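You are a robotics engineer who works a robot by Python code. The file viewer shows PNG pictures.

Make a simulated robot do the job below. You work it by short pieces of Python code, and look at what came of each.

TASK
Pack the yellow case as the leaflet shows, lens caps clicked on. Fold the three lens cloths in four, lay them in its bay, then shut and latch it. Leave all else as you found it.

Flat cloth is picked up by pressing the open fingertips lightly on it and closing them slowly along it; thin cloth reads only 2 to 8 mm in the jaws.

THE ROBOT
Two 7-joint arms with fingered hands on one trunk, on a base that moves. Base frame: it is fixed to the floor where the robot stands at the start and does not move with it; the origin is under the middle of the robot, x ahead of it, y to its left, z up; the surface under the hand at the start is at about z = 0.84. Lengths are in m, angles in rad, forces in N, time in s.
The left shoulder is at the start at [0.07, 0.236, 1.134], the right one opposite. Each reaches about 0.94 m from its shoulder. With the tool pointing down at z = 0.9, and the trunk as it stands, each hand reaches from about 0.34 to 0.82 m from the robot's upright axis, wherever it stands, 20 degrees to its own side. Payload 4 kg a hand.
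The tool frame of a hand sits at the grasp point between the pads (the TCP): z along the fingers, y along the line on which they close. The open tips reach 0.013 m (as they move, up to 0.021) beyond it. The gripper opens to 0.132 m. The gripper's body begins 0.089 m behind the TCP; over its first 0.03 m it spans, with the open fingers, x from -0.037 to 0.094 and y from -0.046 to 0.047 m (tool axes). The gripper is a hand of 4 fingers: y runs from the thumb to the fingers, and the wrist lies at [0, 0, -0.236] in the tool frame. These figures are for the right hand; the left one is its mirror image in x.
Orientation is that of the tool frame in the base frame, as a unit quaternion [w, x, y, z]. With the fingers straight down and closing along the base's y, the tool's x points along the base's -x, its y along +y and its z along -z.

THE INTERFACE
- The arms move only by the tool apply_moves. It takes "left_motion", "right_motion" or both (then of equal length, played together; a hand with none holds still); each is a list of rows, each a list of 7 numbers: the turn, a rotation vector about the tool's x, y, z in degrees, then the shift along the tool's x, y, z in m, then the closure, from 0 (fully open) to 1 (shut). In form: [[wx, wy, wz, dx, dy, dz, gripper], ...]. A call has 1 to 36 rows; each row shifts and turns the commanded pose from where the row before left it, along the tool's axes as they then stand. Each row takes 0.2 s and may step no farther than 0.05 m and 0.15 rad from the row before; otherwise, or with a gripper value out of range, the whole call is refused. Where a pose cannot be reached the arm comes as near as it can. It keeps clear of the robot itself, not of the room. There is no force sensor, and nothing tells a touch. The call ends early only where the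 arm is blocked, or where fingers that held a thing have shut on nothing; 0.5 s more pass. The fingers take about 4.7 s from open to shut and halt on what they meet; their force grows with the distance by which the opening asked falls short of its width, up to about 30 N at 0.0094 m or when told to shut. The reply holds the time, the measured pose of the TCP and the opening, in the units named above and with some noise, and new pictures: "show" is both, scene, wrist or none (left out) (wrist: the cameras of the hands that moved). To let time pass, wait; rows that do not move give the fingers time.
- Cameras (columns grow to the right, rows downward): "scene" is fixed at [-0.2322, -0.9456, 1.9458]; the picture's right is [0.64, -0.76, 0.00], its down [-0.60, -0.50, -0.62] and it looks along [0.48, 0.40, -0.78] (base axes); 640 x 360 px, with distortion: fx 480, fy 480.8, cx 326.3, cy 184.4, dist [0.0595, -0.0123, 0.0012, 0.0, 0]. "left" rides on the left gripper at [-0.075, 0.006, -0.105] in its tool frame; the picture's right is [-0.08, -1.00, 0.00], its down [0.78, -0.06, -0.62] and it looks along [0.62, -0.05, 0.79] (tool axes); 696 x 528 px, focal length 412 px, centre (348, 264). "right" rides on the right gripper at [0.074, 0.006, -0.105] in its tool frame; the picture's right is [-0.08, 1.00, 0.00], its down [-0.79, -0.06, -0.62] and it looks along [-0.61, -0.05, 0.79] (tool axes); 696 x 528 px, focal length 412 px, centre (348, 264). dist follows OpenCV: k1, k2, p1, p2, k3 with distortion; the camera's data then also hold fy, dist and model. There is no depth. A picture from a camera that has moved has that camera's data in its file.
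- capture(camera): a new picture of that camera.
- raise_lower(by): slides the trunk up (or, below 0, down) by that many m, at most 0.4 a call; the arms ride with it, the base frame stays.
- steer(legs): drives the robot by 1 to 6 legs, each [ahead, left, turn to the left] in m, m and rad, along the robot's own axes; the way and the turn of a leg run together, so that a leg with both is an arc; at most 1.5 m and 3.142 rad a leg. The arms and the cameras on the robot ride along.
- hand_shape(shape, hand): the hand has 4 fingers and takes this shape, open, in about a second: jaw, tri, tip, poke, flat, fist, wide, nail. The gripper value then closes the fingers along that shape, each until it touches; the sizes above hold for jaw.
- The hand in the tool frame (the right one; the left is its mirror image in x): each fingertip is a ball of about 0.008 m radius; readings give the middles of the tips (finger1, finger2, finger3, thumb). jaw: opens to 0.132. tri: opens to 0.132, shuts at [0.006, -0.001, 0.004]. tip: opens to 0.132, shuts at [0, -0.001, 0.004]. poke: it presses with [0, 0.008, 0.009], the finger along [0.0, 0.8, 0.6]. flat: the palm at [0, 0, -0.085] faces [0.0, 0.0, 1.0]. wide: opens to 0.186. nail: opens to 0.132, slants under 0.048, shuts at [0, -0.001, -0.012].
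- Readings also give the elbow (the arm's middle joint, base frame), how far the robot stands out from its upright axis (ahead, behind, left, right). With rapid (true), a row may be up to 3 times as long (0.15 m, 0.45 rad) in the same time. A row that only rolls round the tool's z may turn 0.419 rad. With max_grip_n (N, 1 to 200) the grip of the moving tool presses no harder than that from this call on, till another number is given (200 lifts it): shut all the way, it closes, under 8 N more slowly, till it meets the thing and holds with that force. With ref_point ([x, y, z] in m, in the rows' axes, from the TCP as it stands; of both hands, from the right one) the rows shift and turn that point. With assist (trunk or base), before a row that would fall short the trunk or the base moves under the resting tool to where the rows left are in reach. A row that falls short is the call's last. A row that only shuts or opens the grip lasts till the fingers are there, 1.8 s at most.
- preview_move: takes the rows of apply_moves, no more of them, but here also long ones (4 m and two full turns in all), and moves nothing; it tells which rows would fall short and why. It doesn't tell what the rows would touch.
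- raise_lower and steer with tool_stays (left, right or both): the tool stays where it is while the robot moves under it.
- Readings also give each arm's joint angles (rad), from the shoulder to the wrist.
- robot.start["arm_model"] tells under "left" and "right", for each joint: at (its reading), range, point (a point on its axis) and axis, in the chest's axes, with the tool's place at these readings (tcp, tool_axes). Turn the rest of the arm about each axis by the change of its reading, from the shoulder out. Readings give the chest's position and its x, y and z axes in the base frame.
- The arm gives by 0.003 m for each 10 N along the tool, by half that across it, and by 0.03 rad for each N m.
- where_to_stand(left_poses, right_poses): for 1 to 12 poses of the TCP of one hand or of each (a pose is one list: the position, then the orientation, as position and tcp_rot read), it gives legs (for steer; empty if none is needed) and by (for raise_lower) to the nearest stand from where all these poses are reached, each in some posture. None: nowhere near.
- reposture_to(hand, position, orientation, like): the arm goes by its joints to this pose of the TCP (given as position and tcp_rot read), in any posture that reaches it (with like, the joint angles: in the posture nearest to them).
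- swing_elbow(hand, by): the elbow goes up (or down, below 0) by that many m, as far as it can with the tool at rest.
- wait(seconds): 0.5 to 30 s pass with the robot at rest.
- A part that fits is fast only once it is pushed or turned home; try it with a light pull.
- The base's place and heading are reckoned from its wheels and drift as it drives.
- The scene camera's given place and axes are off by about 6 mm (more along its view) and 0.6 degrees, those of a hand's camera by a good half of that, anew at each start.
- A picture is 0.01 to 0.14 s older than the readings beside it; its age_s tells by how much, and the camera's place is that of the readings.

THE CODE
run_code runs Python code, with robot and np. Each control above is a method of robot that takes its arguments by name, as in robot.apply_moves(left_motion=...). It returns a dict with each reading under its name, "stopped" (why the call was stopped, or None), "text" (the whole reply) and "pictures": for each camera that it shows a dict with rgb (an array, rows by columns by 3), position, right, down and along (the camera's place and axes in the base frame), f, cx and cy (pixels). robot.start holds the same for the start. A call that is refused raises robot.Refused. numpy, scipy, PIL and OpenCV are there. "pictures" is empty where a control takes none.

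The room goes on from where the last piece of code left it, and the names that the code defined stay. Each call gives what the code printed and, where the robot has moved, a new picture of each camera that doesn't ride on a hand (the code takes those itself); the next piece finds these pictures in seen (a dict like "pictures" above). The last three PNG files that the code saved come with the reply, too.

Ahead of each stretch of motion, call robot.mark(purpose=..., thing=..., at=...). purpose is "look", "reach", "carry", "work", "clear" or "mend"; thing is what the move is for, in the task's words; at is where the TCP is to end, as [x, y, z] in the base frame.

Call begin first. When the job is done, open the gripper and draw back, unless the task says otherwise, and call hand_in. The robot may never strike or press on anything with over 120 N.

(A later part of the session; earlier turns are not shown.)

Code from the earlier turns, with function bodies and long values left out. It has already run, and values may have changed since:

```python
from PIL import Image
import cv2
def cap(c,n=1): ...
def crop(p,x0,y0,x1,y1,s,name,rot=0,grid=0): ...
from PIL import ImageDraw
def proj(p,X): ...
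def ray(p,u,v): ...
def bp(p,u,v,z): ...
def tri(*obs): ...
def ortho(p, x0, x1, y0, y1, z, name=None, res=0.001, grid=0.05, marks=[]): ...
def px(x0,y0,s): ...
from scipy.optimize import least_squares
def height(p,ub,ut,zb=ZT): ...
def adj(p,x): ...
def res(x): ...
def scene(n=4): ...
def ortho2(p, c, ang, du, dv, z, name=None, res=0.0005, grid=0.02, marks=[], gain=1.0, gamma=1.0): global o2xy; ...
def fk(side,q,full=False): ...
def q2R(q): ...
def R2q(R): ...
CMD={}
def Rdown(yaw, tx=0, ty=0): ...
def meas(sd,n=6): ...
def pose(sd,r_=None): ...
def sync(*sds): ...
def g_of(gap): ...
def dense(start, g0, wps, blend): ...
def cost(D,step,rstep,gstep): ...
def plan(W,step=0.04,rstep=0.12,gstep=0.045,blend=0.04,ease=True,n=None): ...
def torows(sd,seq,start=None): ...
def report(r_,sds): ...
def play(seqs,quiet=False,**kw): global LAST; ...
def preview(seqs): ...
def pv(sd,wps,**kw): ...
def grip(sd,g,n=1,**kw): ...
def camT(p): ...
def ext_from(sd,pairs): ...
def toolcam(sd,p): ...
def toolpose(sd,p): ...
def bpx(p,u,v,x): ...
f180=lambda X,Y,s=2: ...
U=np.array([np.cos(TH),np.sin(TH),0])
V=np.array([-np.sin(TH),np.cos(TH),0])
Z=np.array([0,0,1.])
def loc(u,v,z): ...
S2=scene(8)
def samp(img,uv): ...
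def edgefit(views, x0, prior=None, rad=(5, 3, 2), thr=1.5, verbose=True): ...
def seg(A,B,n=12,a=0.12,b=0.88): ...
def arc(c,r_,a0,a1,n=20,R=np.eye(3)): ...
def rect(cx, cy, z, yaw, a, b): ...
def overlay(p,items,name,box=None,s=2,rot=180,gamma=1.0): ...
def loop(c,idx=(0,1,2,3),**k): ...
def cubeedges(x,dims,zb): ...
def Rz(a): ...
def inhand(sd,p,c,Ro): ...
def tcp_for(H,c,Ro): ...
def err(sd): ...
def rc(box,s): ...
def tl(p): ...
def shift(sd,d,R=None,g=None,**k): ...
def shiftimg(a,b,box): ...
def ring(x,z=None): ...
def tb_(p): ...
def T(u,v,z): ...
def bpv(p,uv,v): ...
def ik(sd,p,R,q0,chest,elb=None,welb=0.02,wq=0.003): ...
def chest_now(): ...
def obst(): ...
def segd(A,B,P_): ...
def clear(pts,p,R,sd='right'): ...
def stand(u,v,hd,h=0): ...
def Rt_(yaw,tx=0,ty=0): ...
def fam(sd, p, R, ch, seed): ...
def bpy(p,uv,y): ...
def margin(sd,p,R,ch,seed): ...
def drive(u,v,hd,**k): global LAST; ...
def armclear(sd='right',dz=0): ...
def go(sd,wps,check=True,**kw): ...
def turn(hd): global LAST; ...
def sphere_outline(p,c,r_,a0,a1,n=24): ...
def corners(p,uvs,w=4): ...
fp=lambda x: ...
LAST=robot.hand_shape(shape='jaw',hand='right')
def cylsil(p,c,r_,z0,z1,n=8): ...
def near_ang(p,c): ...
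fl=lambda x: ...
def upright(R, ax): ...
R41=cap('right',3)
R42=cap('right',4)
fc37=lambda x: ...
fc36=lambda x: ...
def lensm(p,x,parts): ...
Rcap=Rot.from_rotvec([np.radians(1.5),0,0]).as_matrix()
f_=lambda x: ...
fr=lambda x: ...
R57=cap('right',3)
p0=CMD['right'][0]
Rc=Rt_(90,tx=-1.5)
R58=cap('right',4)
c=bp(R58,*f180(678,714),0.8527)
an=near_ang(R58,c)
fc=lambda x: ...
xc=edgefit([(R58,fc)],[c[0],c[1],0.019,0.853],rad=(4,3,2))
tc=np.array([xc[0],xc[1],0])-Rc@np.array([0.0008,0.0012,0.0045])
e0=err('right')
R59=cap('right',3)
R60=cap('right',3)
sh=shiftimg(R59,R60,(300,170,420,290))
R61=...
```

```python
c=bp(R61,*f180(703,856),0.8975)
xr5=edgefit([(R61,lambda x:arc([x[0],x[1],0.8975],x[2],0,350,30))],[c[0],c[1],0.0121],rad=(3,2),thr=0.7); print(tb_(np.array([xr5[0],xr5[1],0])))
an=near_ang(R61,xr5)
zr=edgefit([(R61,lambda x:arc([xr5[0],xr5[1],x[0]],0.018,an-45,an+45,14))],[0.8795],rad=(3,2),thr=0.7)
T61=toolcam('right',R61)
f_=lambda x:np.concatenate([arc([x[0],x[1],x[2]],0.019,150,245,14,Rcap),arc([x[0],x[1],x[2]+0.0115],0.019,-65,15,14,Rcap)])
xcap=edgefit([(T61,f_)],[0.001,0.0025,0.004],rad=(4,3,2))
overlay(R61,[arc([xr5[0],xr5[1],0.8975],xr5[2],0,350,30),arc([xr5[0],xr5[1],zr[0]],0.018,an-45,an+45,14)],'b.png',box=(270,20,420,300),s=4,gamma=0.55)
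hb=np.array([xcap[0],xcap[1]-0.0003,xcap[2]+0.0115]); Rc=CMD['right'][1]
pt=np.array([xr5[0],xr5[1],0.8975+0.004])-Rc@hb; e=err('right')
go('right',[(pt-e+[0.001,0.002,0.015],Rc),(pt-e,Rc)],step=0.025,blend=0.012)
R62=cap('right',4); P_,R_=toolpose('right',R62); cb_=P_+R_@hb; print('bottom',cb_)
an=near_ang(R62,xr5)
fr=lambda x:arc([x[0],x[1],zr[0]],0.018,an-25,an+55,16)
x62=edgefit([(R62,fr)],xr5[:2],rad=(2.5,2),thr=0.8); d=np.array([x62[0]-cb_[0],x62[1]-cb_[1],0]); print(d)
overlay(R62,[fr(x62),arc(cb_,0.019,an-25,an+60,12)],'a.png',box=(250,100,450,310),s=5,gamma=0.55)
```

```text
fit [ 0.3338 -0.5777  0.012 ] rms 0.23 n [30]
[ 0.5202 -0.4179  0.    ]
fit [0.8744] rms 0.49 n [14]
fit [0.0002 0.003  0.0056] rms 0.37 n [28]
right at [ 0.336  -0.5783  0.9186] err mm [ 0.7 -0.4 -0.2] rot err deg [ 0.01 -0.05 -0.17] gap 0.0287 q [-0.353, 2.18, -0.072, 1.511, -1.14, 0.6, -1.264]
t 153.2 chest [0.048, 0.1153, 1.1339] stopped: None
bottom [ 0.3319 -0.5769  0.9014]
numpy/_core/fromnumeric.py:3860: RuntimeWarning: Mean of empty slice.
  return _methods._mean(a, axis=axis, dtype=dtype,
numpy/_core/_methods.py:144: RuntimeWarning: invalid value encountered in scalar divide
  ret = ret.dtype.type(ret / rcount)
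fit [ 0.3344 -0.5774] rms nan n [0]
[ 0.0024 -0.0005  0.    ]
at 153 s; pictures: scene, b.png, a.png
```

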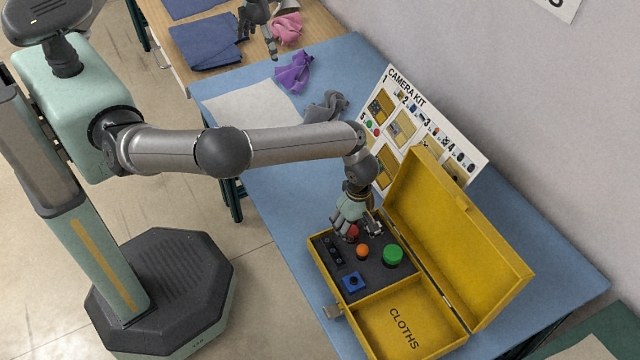

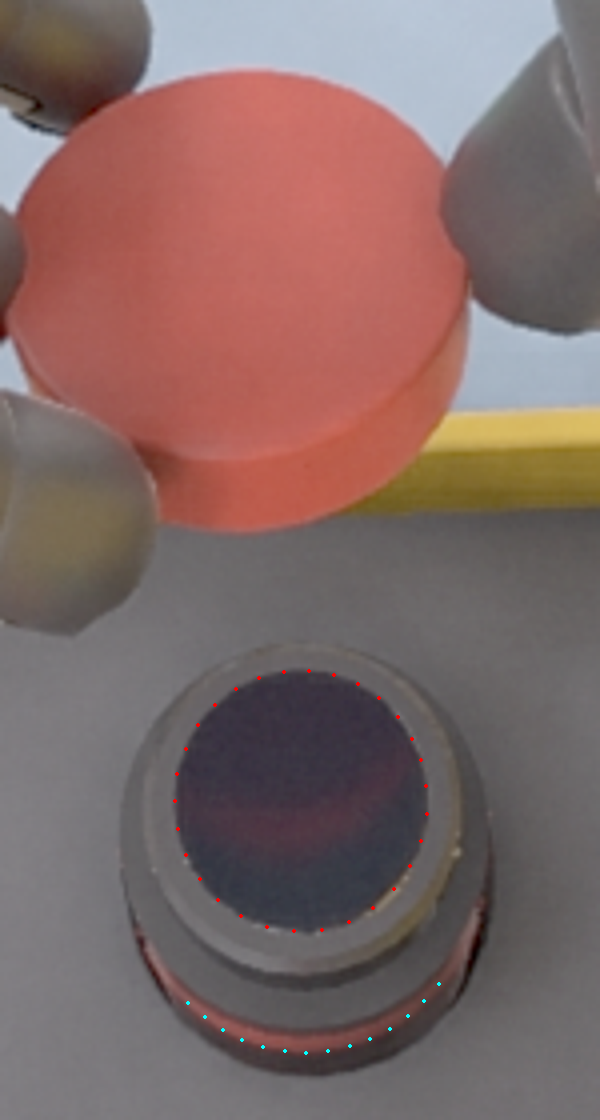

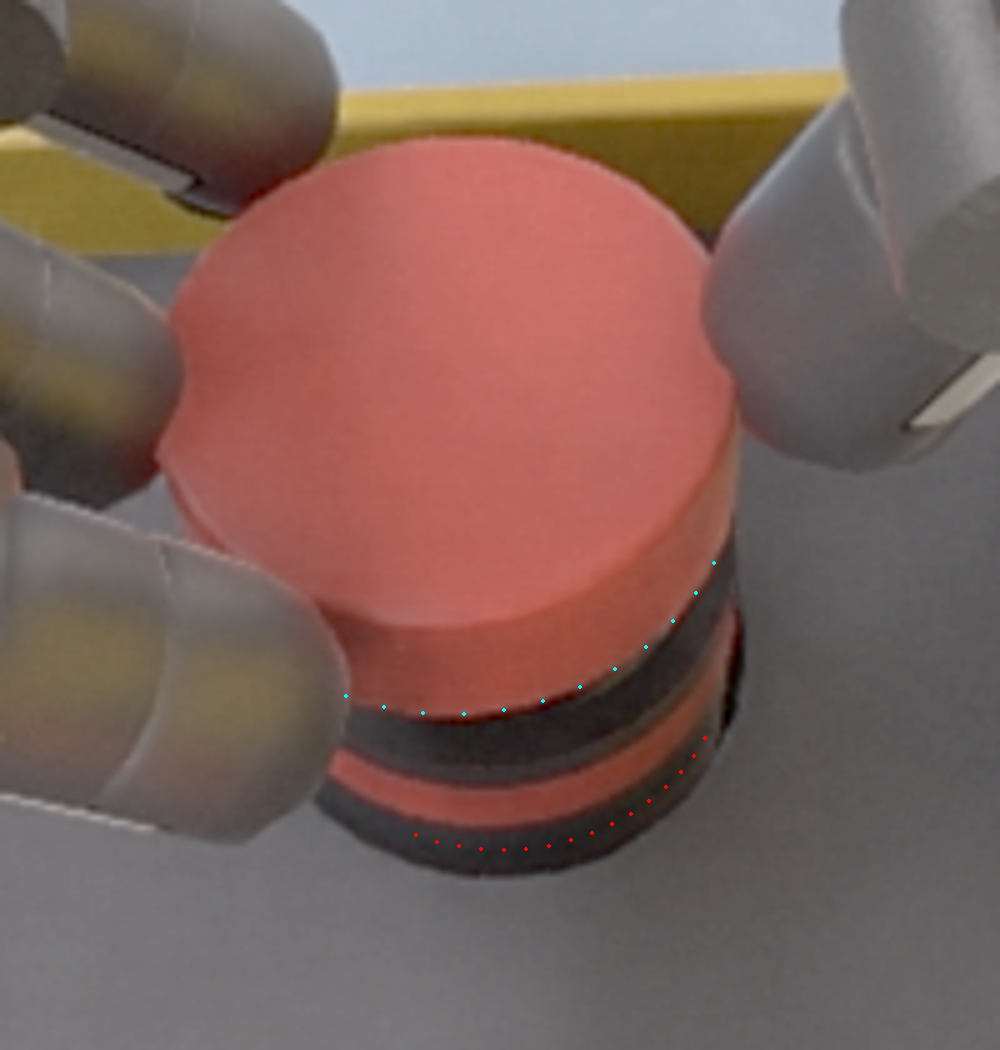

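```python
c=bp(R41,*f180(702,538),0.8975)
x41=edgefit([(R41,lambda x:arc([x[0],x[1],0.8975],x[2],0,350,30))],[c[0],c[1],0.012],rad=(3,2),thr=0.5)
an=near_ang(R41,x41); z0_=least_squares(lambda z:proj(R41,arc([x41[0],x41[1],z[0]],0.018,an,an,1)[0,0])[1]-f180(706,703)[1],[0.88]).x; print(z0_)
zr=edgefit([(R41,lambda x:arc([x41[0],x41[1],x[0]],0.018,an-45,an+45,14))],z0_,rad=(2,2),thr=0.7)
an=near_ang(R62,xr5); fr=lambda x:arc([x[0],x[1],zr[0]],0.018,an-45,an+55,16)
x62=edgefit([(R62,fr)],xr5[:2],rad=(3,2),thr=0.8); d=np.array([x62[0]-cb_[0],x62[1]-cb_[1],0]); print(d, xr5[:2]-cb_[:2])
overlay(R62,[fr(x62),arc(cb_,0.019,an-25,an+60,12)],'a.png',box=(250,100,450,310),s=4,gamma=0.55)
```

```text
fit [ 0.3342 -0.5764  0.0121] rms 0.55 n [30]
[0.8784]
fit [0.8779] rms 0.42 n [14]
fit [ 0.3338 -0.5767] rms 0.37 n [16]
[0.0018 0.0002 0.    ] [ 0.0019 -0.0008]
at 153 s; pictures: a.png
```

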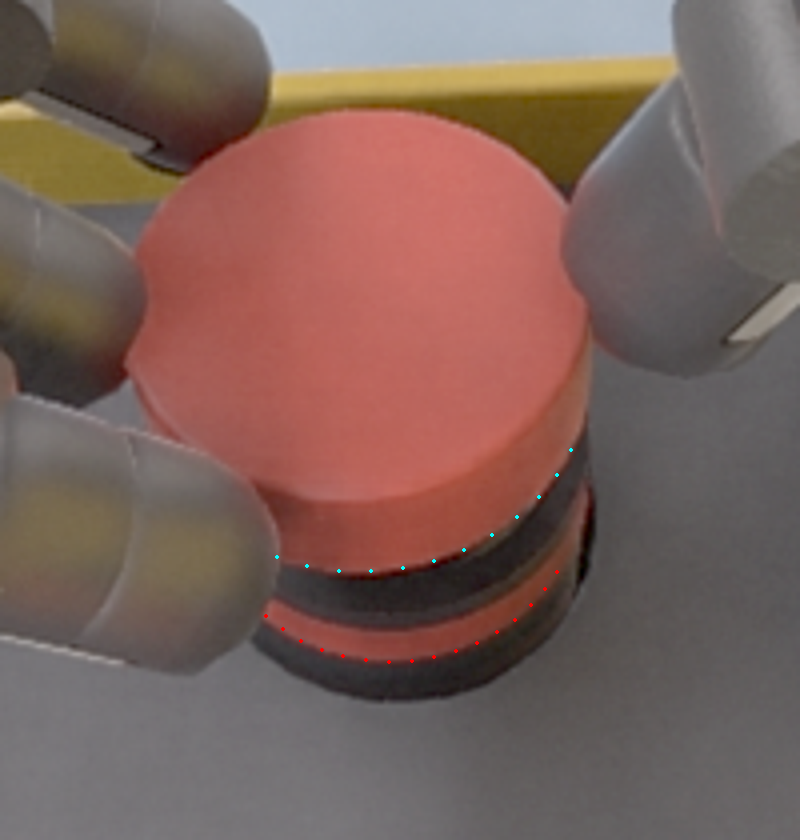

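```python
p0=CMD['right'][0]; d=np.array([0.0018,-0.0001,0])
go('right',[(p0+d-0.001*Z,None),(p0+d-0.011*Z,None)],step=0.004,ease=False,blend=0.001,check=False)
R63=cap('right',3); overlay(R63,[],'a.png',box=(250,100,450,310),s=4,gamma=0.55); print(shiftimg(R62,R63,(300,190,420,290)),LAST['right_fingertips'])
```

```text
right at [ 0.3385 -0.5786  0.9085] err mm [ 1.4 -0.6  0.7] rot err deg [ 0.01 -0.05 -0.17] gap 0.0287 q [-0.377, 2.169, -0.063, 1.51, -1.121, 0.586, -1.253]
t 154.3 chest [0.048, 0.1156, 1.134] stopped: None
[-0.02  1.29] [[0.0229, 0.0179, 0.0044], [-0.0008, 0.0279, 0.0055], [-0.0225, 0.0168, 0.0042], [-0.0002, -0.0221, 0.0037]]
at 154 s; pictures: scene, a.png
```

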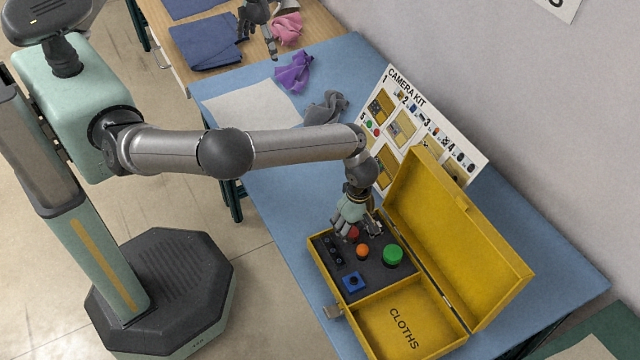

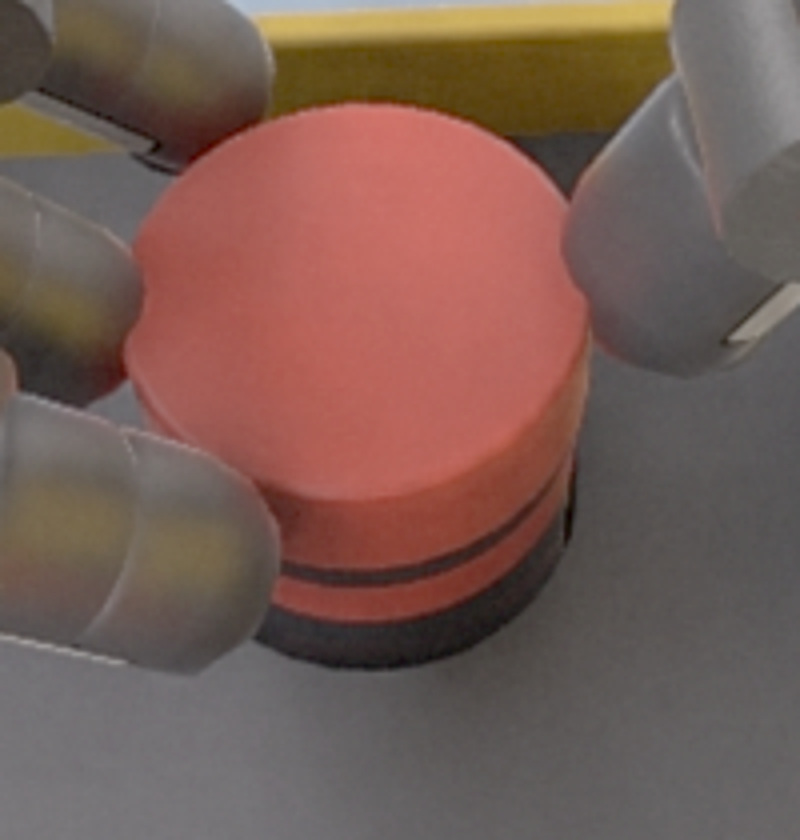

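```python
robot.mark(purpose='work',thing='red lens cap',at=list(CMD['right'][0]))
pr_grip=CMD['right'][0].copy(); Rc=CMD['right'][1]
shift('right',[0,0,0.0005],g=g_of(0.047),gstep=0.3,check=False,max_grip_n=8)
R64=cap('right',3); overlay(R64,[],'a.png',box=(250,100,450,310),s=4,gamma=0.55)
pp=pr_grip+Rc@np.array([0.0003,0.001,0])
go('right',[(pp+[0,0,0.017],None)],step=0.012,check=False,quiet=True)
grip('right',g_of(0.004),max_grip_n=30,quiet=True)
go('right',[(pp+[0,0,0.004],None)],step=0.005,check=False,ease=False)
R65=cap('right',3); overlay(R65,[],'b.png',box=(250,100,450,310),s=4,gamma=0.55); print(LAST['right_fingertips'])
```

```text
right at [ 0.3383 -0.5786  0.9073] err mm [ 1.2 -0.6 -1. ] rot err deg [ 0.01 -0.05 -0.17] gap 0.0473 q [-0.377, 2.168, -0.063, 1.511, -1.121, 0.585, -1.251]
t 155.8 chest [0.0481, 0.1153, 1.1339] stopped: None
right at [ 0.3382 -0.5784  0.9184] err mm [ 2.1 -0.5  6.6] rot err deg [ 0.32  0.3  -0.1 ] gap 0.0043 q [-0.367, 2.182, -0.066, 1.504, -1.129, 0.597, -1.257]
t 160.2 chest [0.0469, 0.117, 1.1338] stopped: None
[[0.0229, 0.0101, 0.0046], [0.0005, 0.0105, 0.0044], [-0.0225, 0.0099, 0.0046], [-0.0003, -0.0094, 0.0021]]
at 160 s; pictures: scene, a.png, b.png
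```

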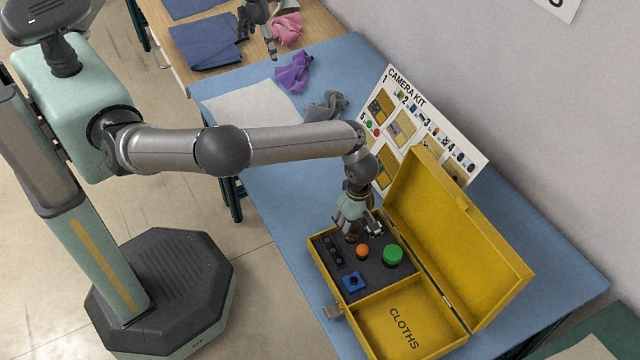

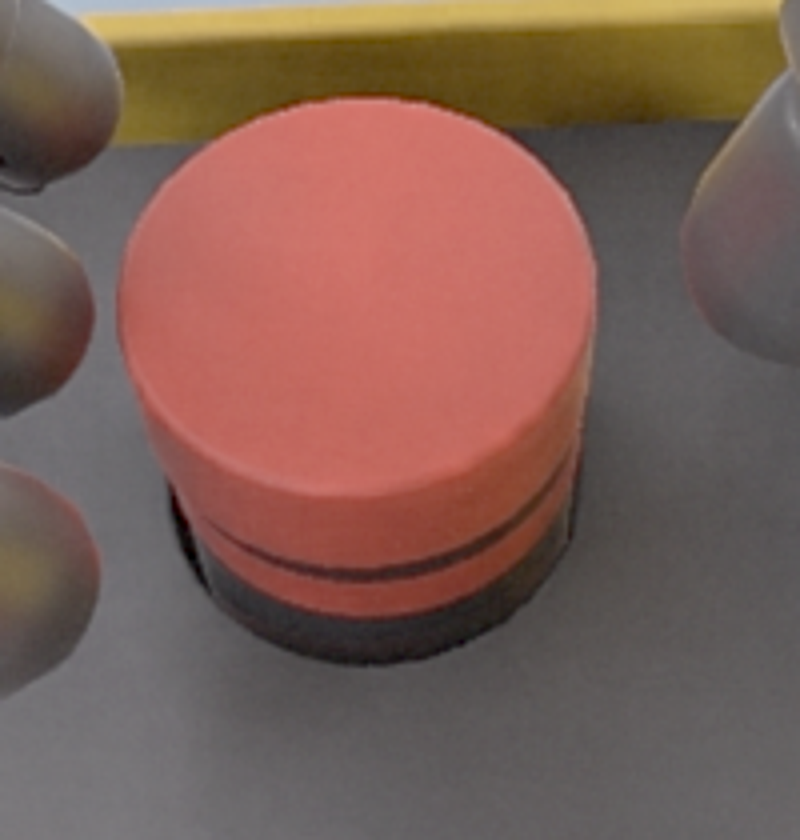

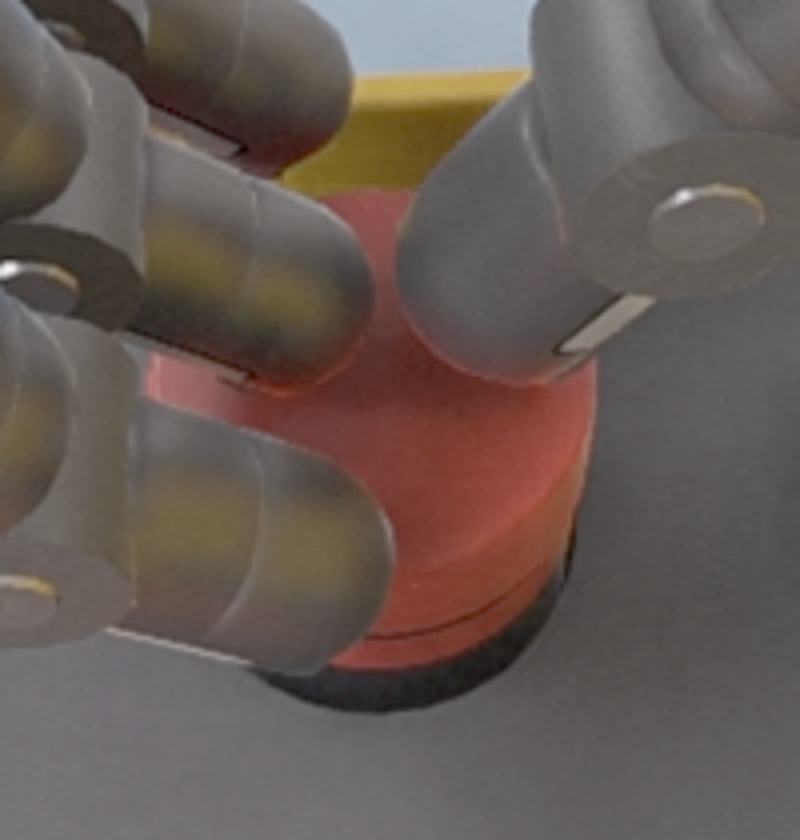

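```python
go('right',[(pp+[0,0,0.016],None)],step=0.012,check=False,quiet=True)
grip('right',g_of(0.047),quiet=True)
go('right',[(pr_grip+Rc@np.array([0,0.001,0])+[0,0,-0.002],None)],step=0.012,check=False,quiet=True)
grip('right',g_of(0.022),max_grip_n=8); print(LAST['right_fingertips'])
R66=cap('right',3); overlay(R66,[],'a.png',box=(250,100,450,310),s=4,gamma=0.55)
shift('right',[0,0,0.007],step=0.004,ease=False,check=False)
R67=cap('right',3); overlay(R67,[],'b.png',box=(250,100,450,310),s=4,gamma=0.55)
```

```text
right at [ 0.338  -0.5778  0.905 ] err mm [ 1.8 -0.2 -0.8] rot err deg [ 0.01 -0.05 -0.17] gap 0.0281 q [-0.375, 2.166, -0.068, 1.518, -1.114, 0.579, -1.246]
t 164.3 chest [0.0484, 0.1151, 1.1337] stopped: None
[[0.0234, 0.0191, 0.0029], [-0.0002, 0.0263, 0.006], [-0.0232, 0.0192, 0.0044], [-0.0006, -0.0244, 0.0044]]
right at [ 0.3373 -0.5781  0.9123] err mm [ 1.1 -0.5 -0.5] rot err deg [ 0.01 -0.05 -0.11] gap 0.0267 q [-0.363, 2.175, -0.072, 1.515, -1.124, 0.592, -1.253]
t 165.1 chest [0.0483, 0.1152, 1.1337] stopped: None
at 165 s; pictures: scene, a.png, b.png
```

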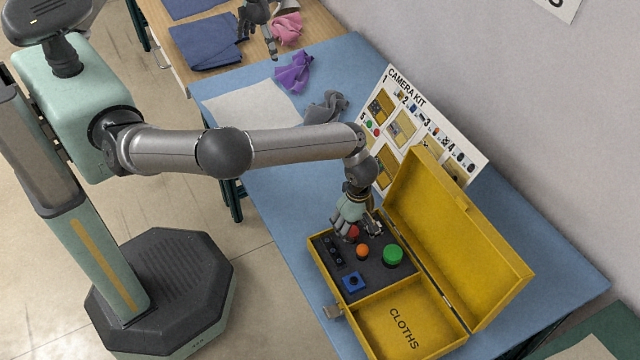

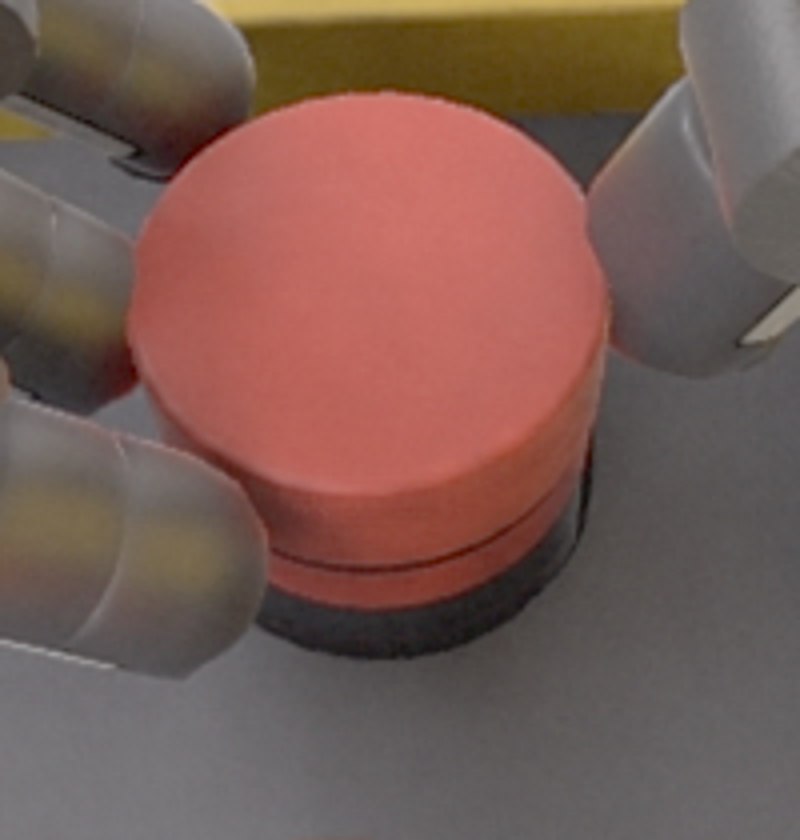

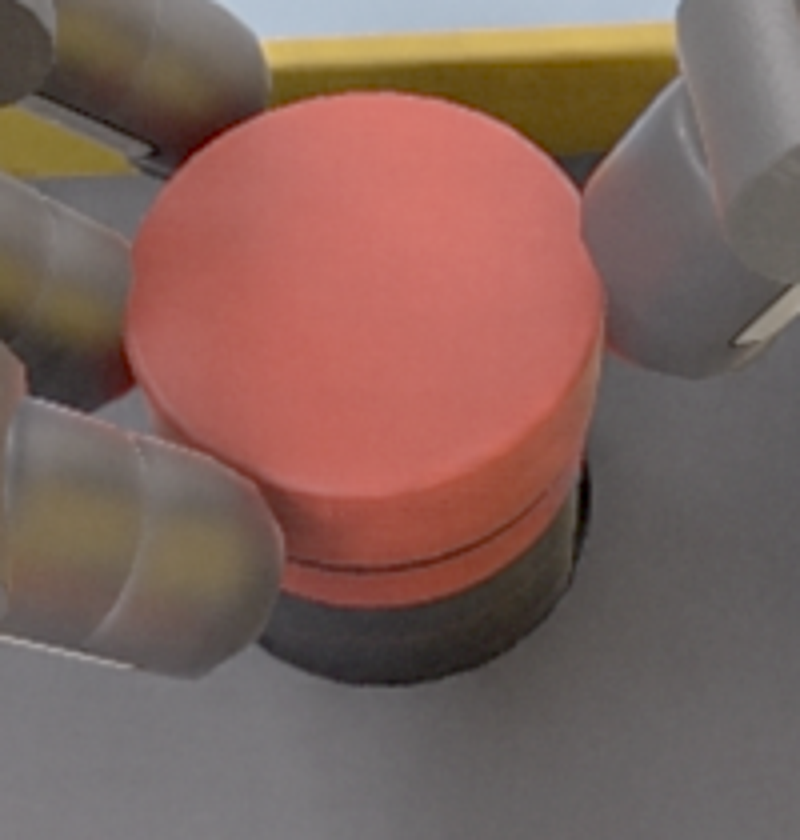

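```python
shift('right',[0,0,-0.0075],step=0.004,ease=False,check=False,quiet=True)
robot.mark(purpose='clear',thing='red lens cap',at=list(T(0.46,-0.33,1.02)))
grip('right',g_of(0.047)); R68=cap('right',3); crop(R68,0,0,696,528,2,'a.png',rot=180)
p0=CMD['right'][0]
go('right',[(p0+[0,0,0.035],None),(T(0.45,-0.31,1.03),Rt_(90))],blend=0.025)
S5=scene(8); L2=cap('left',4); R69=cap('right',4)
def tortho(p,u0,u1,v0,v1,z=0.842,name=None,res=0.0006,grid=0.05,marks=[],gamma=1.0):
    us=np.arange(u1,u0,-res); vs=np.arange(v1,v0,-res); A,B=np.meshgrid(us,vs,indexing='ij')
    uv=proj(p,A[...,None]*U+B[...,None]*V+z*Z).astype(np.float32)
    a=cv2.remap(p['rgb'],uv[...,0],uv[...,1],cv2.INTER_CUBIC); a=(255*(a/255.)**gamma).astype(np.uint8)
    im=Image.fromarray(a); d=ImageDraw.Draw(im,'RGBA')
    for x in np.arange(np.ceil(u0/grid)*grid,u1,grid):
        r_=(u1-x)/res; d.line([(0,r_),(im.width,r_)],fill=(255,255,0,70)); d.text((2,r_-11),f'{x:.2f}',fill=(255,0,0,255))
    for y in np.arange(np.ceil(v0/grid)*grid,v1,grid):
        c=(v1-y)/res; d.line([(c,0),(c,im.height)],fill=(255,255,0,70)); d.text((c+2,2),f'{y:.2f}',fill=(255,0,0,255))
    for m in marks:
        r_=(u1-m[0])/res; c=(v1-m[1])/res; d.line([(c-6,r_),(c+6,r_)],fill=(255,0,255,255)); d.line([(c,r_-6),(c,r_+6)],fill=(255,0,255,255))
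    if name: im.save(name)
    return im
def hcat(ims,name):
    W=sum(i.width for i in ims); o=Image.new('RGB',(W,max(i.height for i in ims))); x=0
    for i in ims: o.paste(i,(x,0)); x+=i.width
    o.save(name)
hcat([tortho(S5,0.33,0.98,-0.1,0.45,res=0.0007),tortho(L2,0.33,0.98,-0.1,0.45,res=0.0007)],'b.png')
crop(R69,0,0,696,528,2,'c.png',rot=180)
```

```text
right at [ 0.3378 -0.5776  0.9047] err mm [ 1.6 -0.  -0.6] rot err deg [ 0.01 -0.05 -0.17] gap 0.047 q [-0.377, 2.168, -0.068, 1.518, -1.112, 0.581, -1.244]
t 167.3 chest [0.0483, 0.1151, 1.1337] stopped: None
right at [ 0.3086 -0.4513  1.03  ] err mm [1.2 0.5 0. ] rot err deg [-0.32  0.06 -0.1 ] gap 0.047 q [0.086, 2.335, -0.089, 1.95, -1.258, 0.703, -0.995]
t 169.0 chest [0.0479, 0.1161, 1.1337] stopped: None
at 169 s; pictures: scene, a.png, b.png, c.png
```

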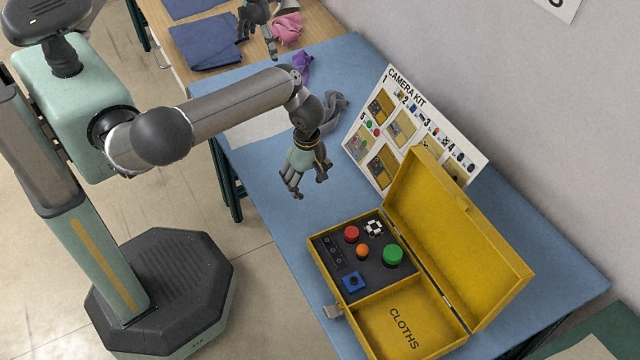

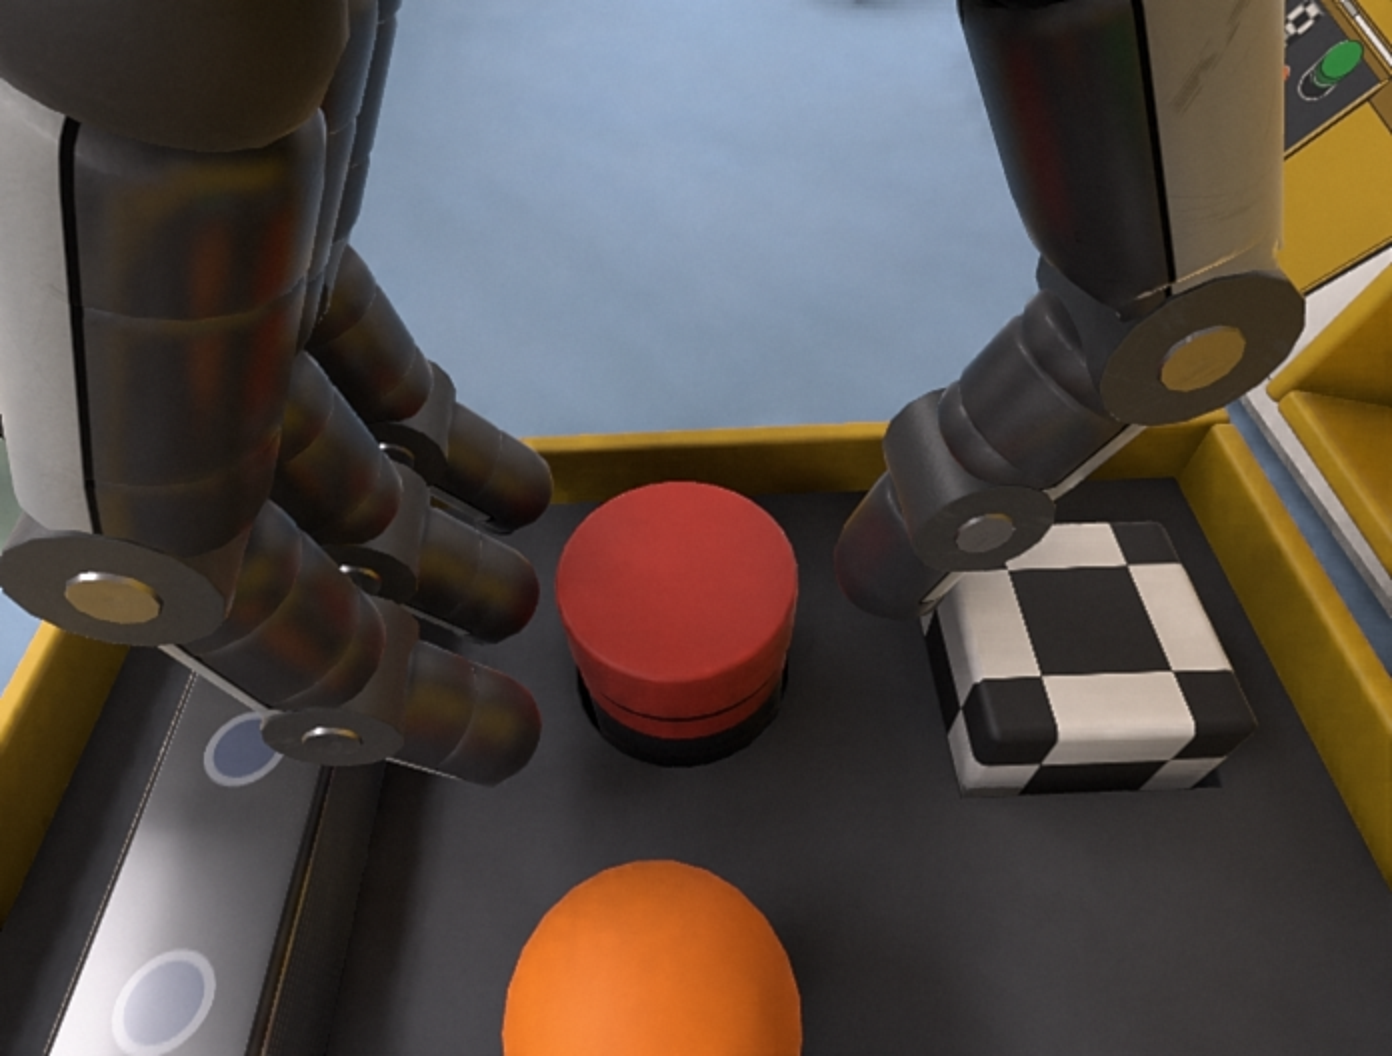

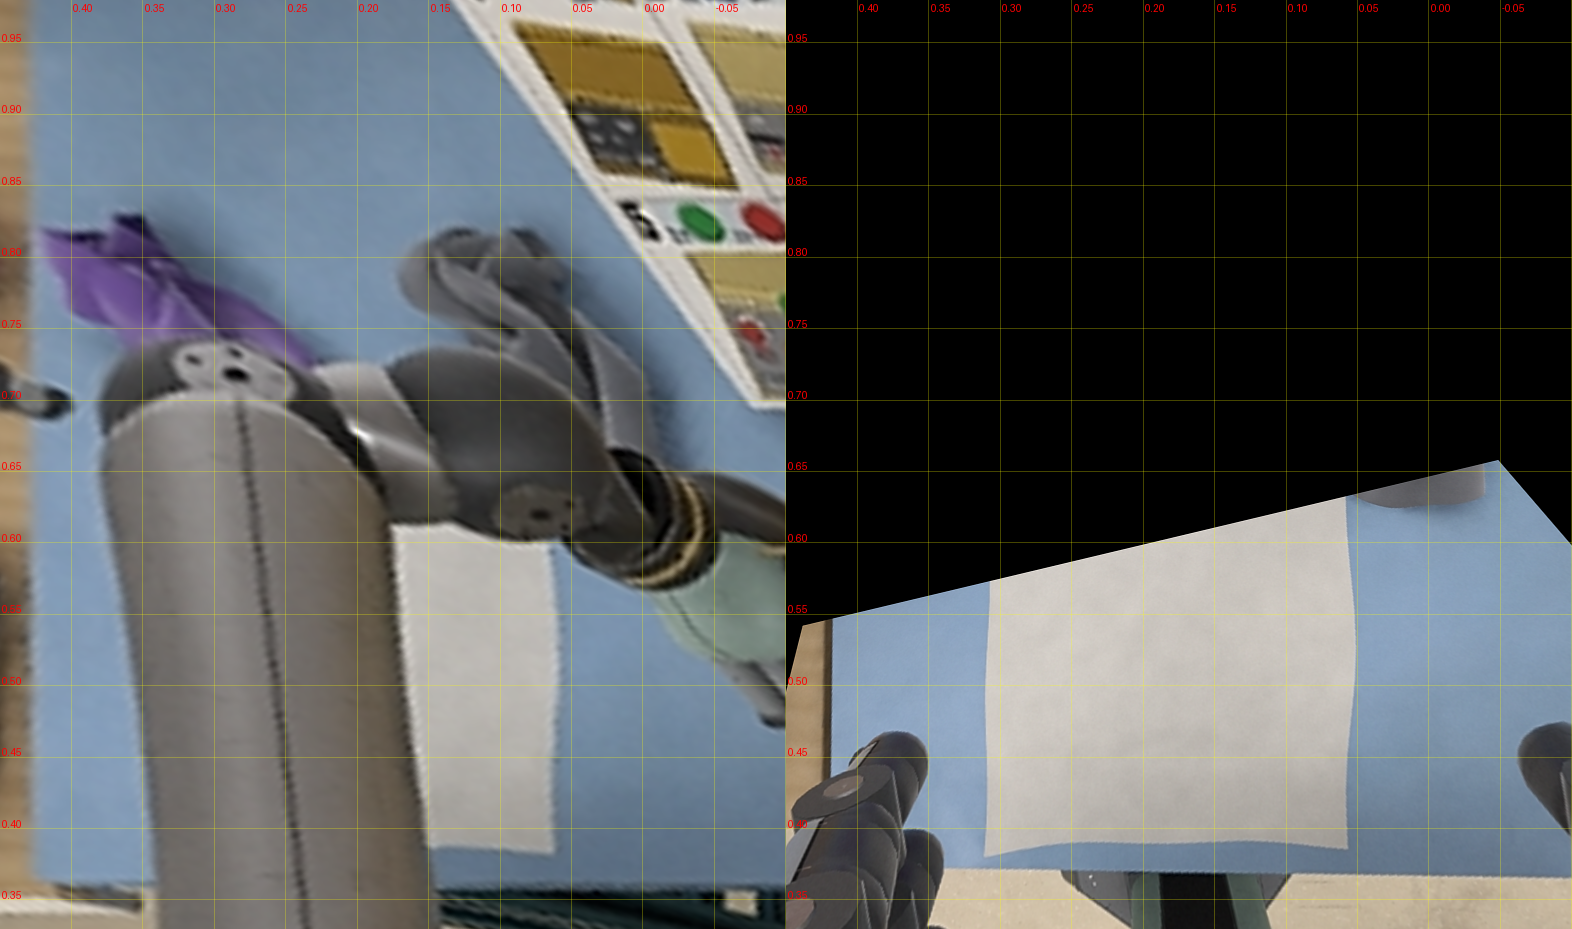

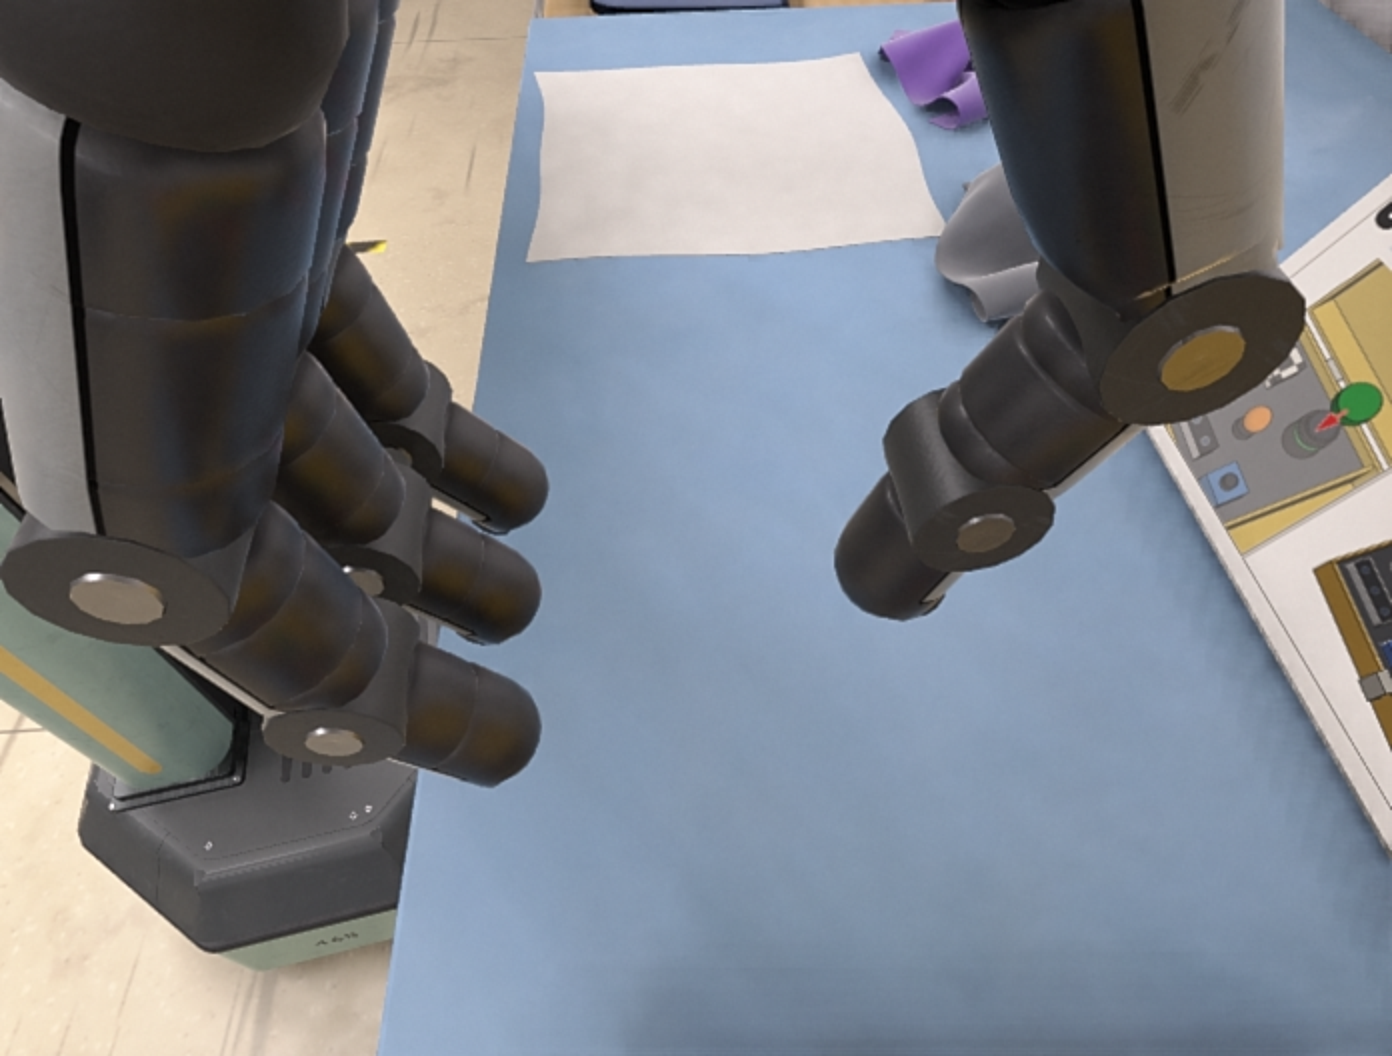

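```python
hcat([tortho(S2,0.33,0.9,-0.08,0.45,res=0.0007),tortho(R69,0.33,0.9,-0.08,0.45,res=0.0007)],'b.png')
print([tb_(bp(R69,*f180(*q),0.842))[:2] for q in [(534,72),(860,53),(947,233),(527,262)]])
ch=chest_now()
for sd,seed,pts in [('right',[2.2,0.1,-2.3,1.7,-1.2,0.6,-0.3],[(0.61,0.085,0.857,0),(0.52,0.085,0.96,0),(0.43,0.085,0.87,20),(0.55,0.0,1.0,0)]),('left',[2.2,0.1,-2.3,1.7,-1.2,0.6,-0.3],[(0.61,0.285,0.857,0),(0.52,0.285,0.96,0),(0.43,0.285,0.87,20)])]:
    for u,v,z,t in pts:
        m,q=margin(sd,T(u,v,z),Rt_(90,tx=t),ch,seed); print(sd,u,v,z,round(m,2),np.round(q,2),Rt_(90,tx=t)[:,2]@U)
```

```text
[array([0.3693, 0.3076]), array([0.6322, 0.3185]), array([0.6348, 0.061 ]), array([0.376 , 0.0524])]
right 0.61 0.085 0.857 0.36 [ 2.02  0.3  -2.21  1.49 -1.11  0.46 -0.26] 0.0
right 0.52 0.085 0.96 0.37 [ 2.34  0.38 -2.19  1.85 -1.09  0.6  -0.02] 0.0
right 0.43 0.085 0.87 0.1 [ 2.25  0.3  -2.13  2.41 -1.08 -0.08  0.57] 0.3420201433256686
right 0.55 0.0 1.0 0.27 [ 2.45  0.51 -2.3   1.8  -1.19  0.67 -0.28] 0.0
left 0.61 0.285 0.857 0.35 [ 1.96  0.08 -2.22  1.23 -1.11  0.57 -0.57] 0.0
left 0.52 0.285 0.96 0.38 [ 2.29  0.24 -2.19  1.68 -1.08  0.65 -0.34] 0.0
left 0.43 0.285 0.87 0.18 [ 2.16  0.43 -2.08  2.33 -1.08 -0.12  0.1 ] 0.3420201433256686
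at 169 s; pictures: b.png
```

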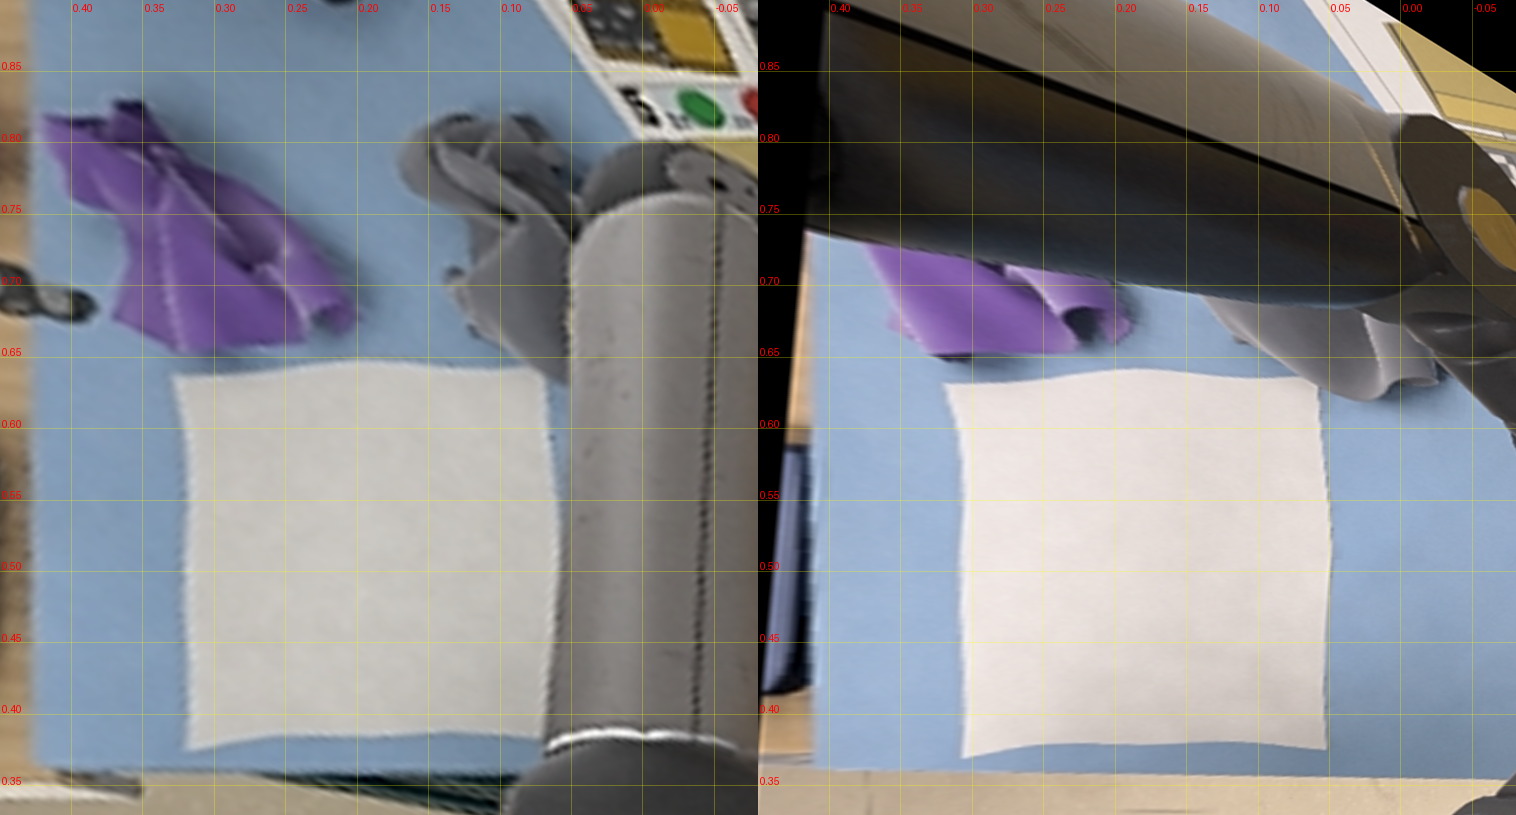

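```python
def chain(sd,q,ch=None):
    cpos,C=ch or chest_now(); P_,R_,pts,ax=fk(sd,q,True); return C@P_+cpos,C@R_,pts@C.T+cpos
def segseg(A,B,C_,D):
    return segd(A,B,C_+np.linspace(0,1,15)[:,None]*(D-C_))
def armgap(ql,qr):
    out=[]
    Lk=[]
    for sd,q in (('left',ql),('right',qr)):
        p,R,pts=chain(sd,q); cam=p+R@np.array([0.07*(1 if sd=='right' else -1),0.006,-0.11])
        Lk.append([(pts[3],pts[4],.047),(pts[4],pts[5],.045),(pts[5],p-R[:,2]*0.10,.045),(cam,cam+1e-4,0.03),(p-R[:,2]*0.09,p,0.035)])
    return min((round(segseg(a,b,c,d)-r1-r2,3),i,j) for i,(a,b,r1) in enumerate(Lk[0]) for j,(c,d,r2) in enumerate(Lk[1]))
for u,z in [(0.61,0.857),(0.52,0.96),(0.42,0.87)]:
    ql=margin('left',T(u,0.29,z),Rt_(90),ch,[2.2,0.1,-2.3,1.7,-1.2,0.6,-0.3])[1]; qr=margin('right',T(u,0.08,z),Rt_(90),ch,[2.2,0.1,-2.3,1.7,-1.2,0.6,-0.3])[1]
    print(u,armgap(ql,qr))
q0=np.array(LAST['right_joint angles'])
for tgt in [(0.52,-0.08,1.03),(0.50,-0.2,1.03)]:
    q1=margin('right',T(*tgt),Rt_(90),ch,[2.4,0.5,-2.3,1.8,-1.2,0.6,-0.3])[1]; print(tgt,np.round(q1,2))
    for t in np.linspace(0,1,9):
        p,R,pts=chain('right',q0+(q1-q0)*t); print('  ',np.round(tb_(p),2),'z-axis',np.round(tb_(R[:,2]),2),'elbow',np.round(tb_(pts[3]),2),min(clear(pts,p,R).values()),armgap(LAST['left_joint angles'],q0+(q1-q0)*t))
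```

```text
0.61 (np.float64(0.084), 0, 0)
0.52 (np.float64(0.098), 0, 0)
0.42 (np.float64(0.12), 0, 0)
(0.52, -0.08, 1.03) [ 2.61  0.7  -2.37  1.91 -1.32  0.68 -0.43]
   [ 0.45 -0.31  1.03] z-axis [ 0. -0. -1.] elbow [ 0.15 -0.34  1.37] 0.189 (np.float64(0.327), 0, 0)
   [ 0.43 -0.32  1.  ] z-axis [ 0.07  0.24 -0.97] elbow [ 0.11 -0.4   1.31] 0.197 (np.float64(0.417), 0, 0)
   [ 0.43 -0.28  0.95] z-axis [ 0.08  0.46 -0.88] elbow [ 0.11 -0.43  1.23] 0.187 (np.float64(0.435), 4, 4)
   [ 0.45 -0.21  0.93] z-axis [ 0.03  0.62 -0.78] elbow [ 0.14 -0.44  1.16] 0.181 (np.float64(0.374), 4, 4)
   [ 0.47 -0.13  0.92] z-axis [-0.07  0.68 -0.73] elbow [ 0.21 -0.43  1.13] 0.162 (np.float64(0.299), 4, 4)
   [ 0.48 -0.06  0.94] z-axis [-0.18  0.63 -0.75] elbow [ 0.27 -0.4   1.15] 0.178 (np.float64(0.234), 4, 4)
   [ 0.48 -0.03  0.95] z-axis [-0.22  0.48 -0.85] elbow [ 0.32 -0.36  1.2 ] 0.2 (np.float64(0.192), 4, 2)
   [ 0.5  -0.03  0.98] z-axis [-0.15  0.26 -0.95] elbow [ 0.33 -0.32  1.28] 0.208 (np.float64(0.162), 0, 0)
   [ 0.52 -0.08  1.03] z-axis [ 0.  0. -1.] elbow [ 0.3  -0.27  1.36] 0.22 (np.float64(0.116), 0, 0)
(0.5, -0.2, 1.03) [ 2.71  0.99 -2.42  1.89 -1.59  0.56 -0.77]
   [ 0.45 -0.31  1.03] z-axis [ 0. -0. -1.] elbow [ 0.15 -0.34  1.37] 0.189 (np.float64(0.327), 0, 0)
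   [ 0.42 -0.34  1.  ] z-axis [ 0.06  0.18 -0.98] elbow [ 0.1  -0.39  1.32] 0.207 (np.float64(0.418), 0, 0)
   [ 0.41 -0.32  0.96] z-axis [ 0.09  0.37 -0.93] elbow [ 0.09 -0.43  1.24] 0.204 (np.float64(0.469), 0, 0)
   [ 0.42 -0.27  0.93] z-axis [ 0.06  0.51 -0.86] elbow [ 0.11 -0.44  1.18] 0.19 (np.float64(0.435), 4, 4)
   [ 0.44 -0.21  0.91] z-axis [-0.01  0.58 -0.81] elbow [ 0.16 -0.44  1.14] 0.183 (np.float64(0.38), 4, 4)
   [ 0.46 -0.16  0.92] z-axis [-0.1   0.55 -0.83] elbow [ 0.21 -0.43  1.14] 0.169 (np.float64(0.329), 4, 4)
   [ 0.47 -0.14  0.94] z-axis [-0.13  0.43 -0.89] elbow [ 0.26 -0.4   1.18] 0.179 (np.float64(0.297), 4, 4)
   [ 0.49 -0.15  0.98] z-axis [-0.1   0.23 -0.97] elbow [ 0.28 -0.38  1.24] 0.187 (np.float64(0.26), 0, 0)
   [ 0.5  -0.2   1.03] z-axis [ 0.  0. -1.] elbow [ 0.25 -0.35  1.31] 0.197 (np.float64(0.226), 0, 0)
at 169 s; pictures: none, as the robot has not moved
```

```python
sync('left')
robot.mark(purpose='reach',thing='white lens cloth',at=list(T(0.60,0.288,0.857)))
go('left',[(T(0.60,0.288,0.93),Rt_(90),g_of(0.045))],gstep=0.06,rstep=0.14)
tp=T(0.595,0.08,0.95); q1=margin('right',tp,Rt_(90),chest_now(),[2.3,0.3,-2.3,1.6,-1.2,0.6,-0.3])[1]; print(q1)
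for t in np.linspace(0,1,7):
    p,R,pts=chain('right',q0+(q1-q0)*t); print('  ',np.round(tb_(p),2),armgap(LAST['left_joint angles'],q0+(q1-q0)*t))
L3=cap('left',4); crop(L3,0,0,696,528,2,'a.png',rot=180)
```

```text
left at [0.6629 0.0527 0.9308] err mm [-0.6  1.2  0.8] rot err deg [0.06 0.32 0.15] gap 0.0452 q [2.063, 0.131, -2.117, 1.262, -1.26, 0.606, -0.634]
t 172.4 chest [0.0483, 0.1162, 1.1336] stopped: None
[ 2.2353  0.3024 -2.2454  1.5531 -1.1368  0.6368 -0.2438]
   [ 0.45 -0.31  1.03] (np.float64(0.461), 0, 0)
   [ 0.45 -0.31  0.96] (np.float64(0.541), 2, 4)
   [ 0.48 -0.22  0.9 ] (np.float64(0.453), 4, 4)
   [ 0.51 -0.08  0.87] (np.float64(0.316), 4, 4)
   [0.52 0.04 0.88] (np.float64(0.196), 4, 4)
   [0.54 0.1  0.9 ] (np.float64(0.134), 4, 4)
   [0.59 0.08 0.95] (np.float64(0.08), 0, 0)
at 172 s; pictures: scene, a.png
```

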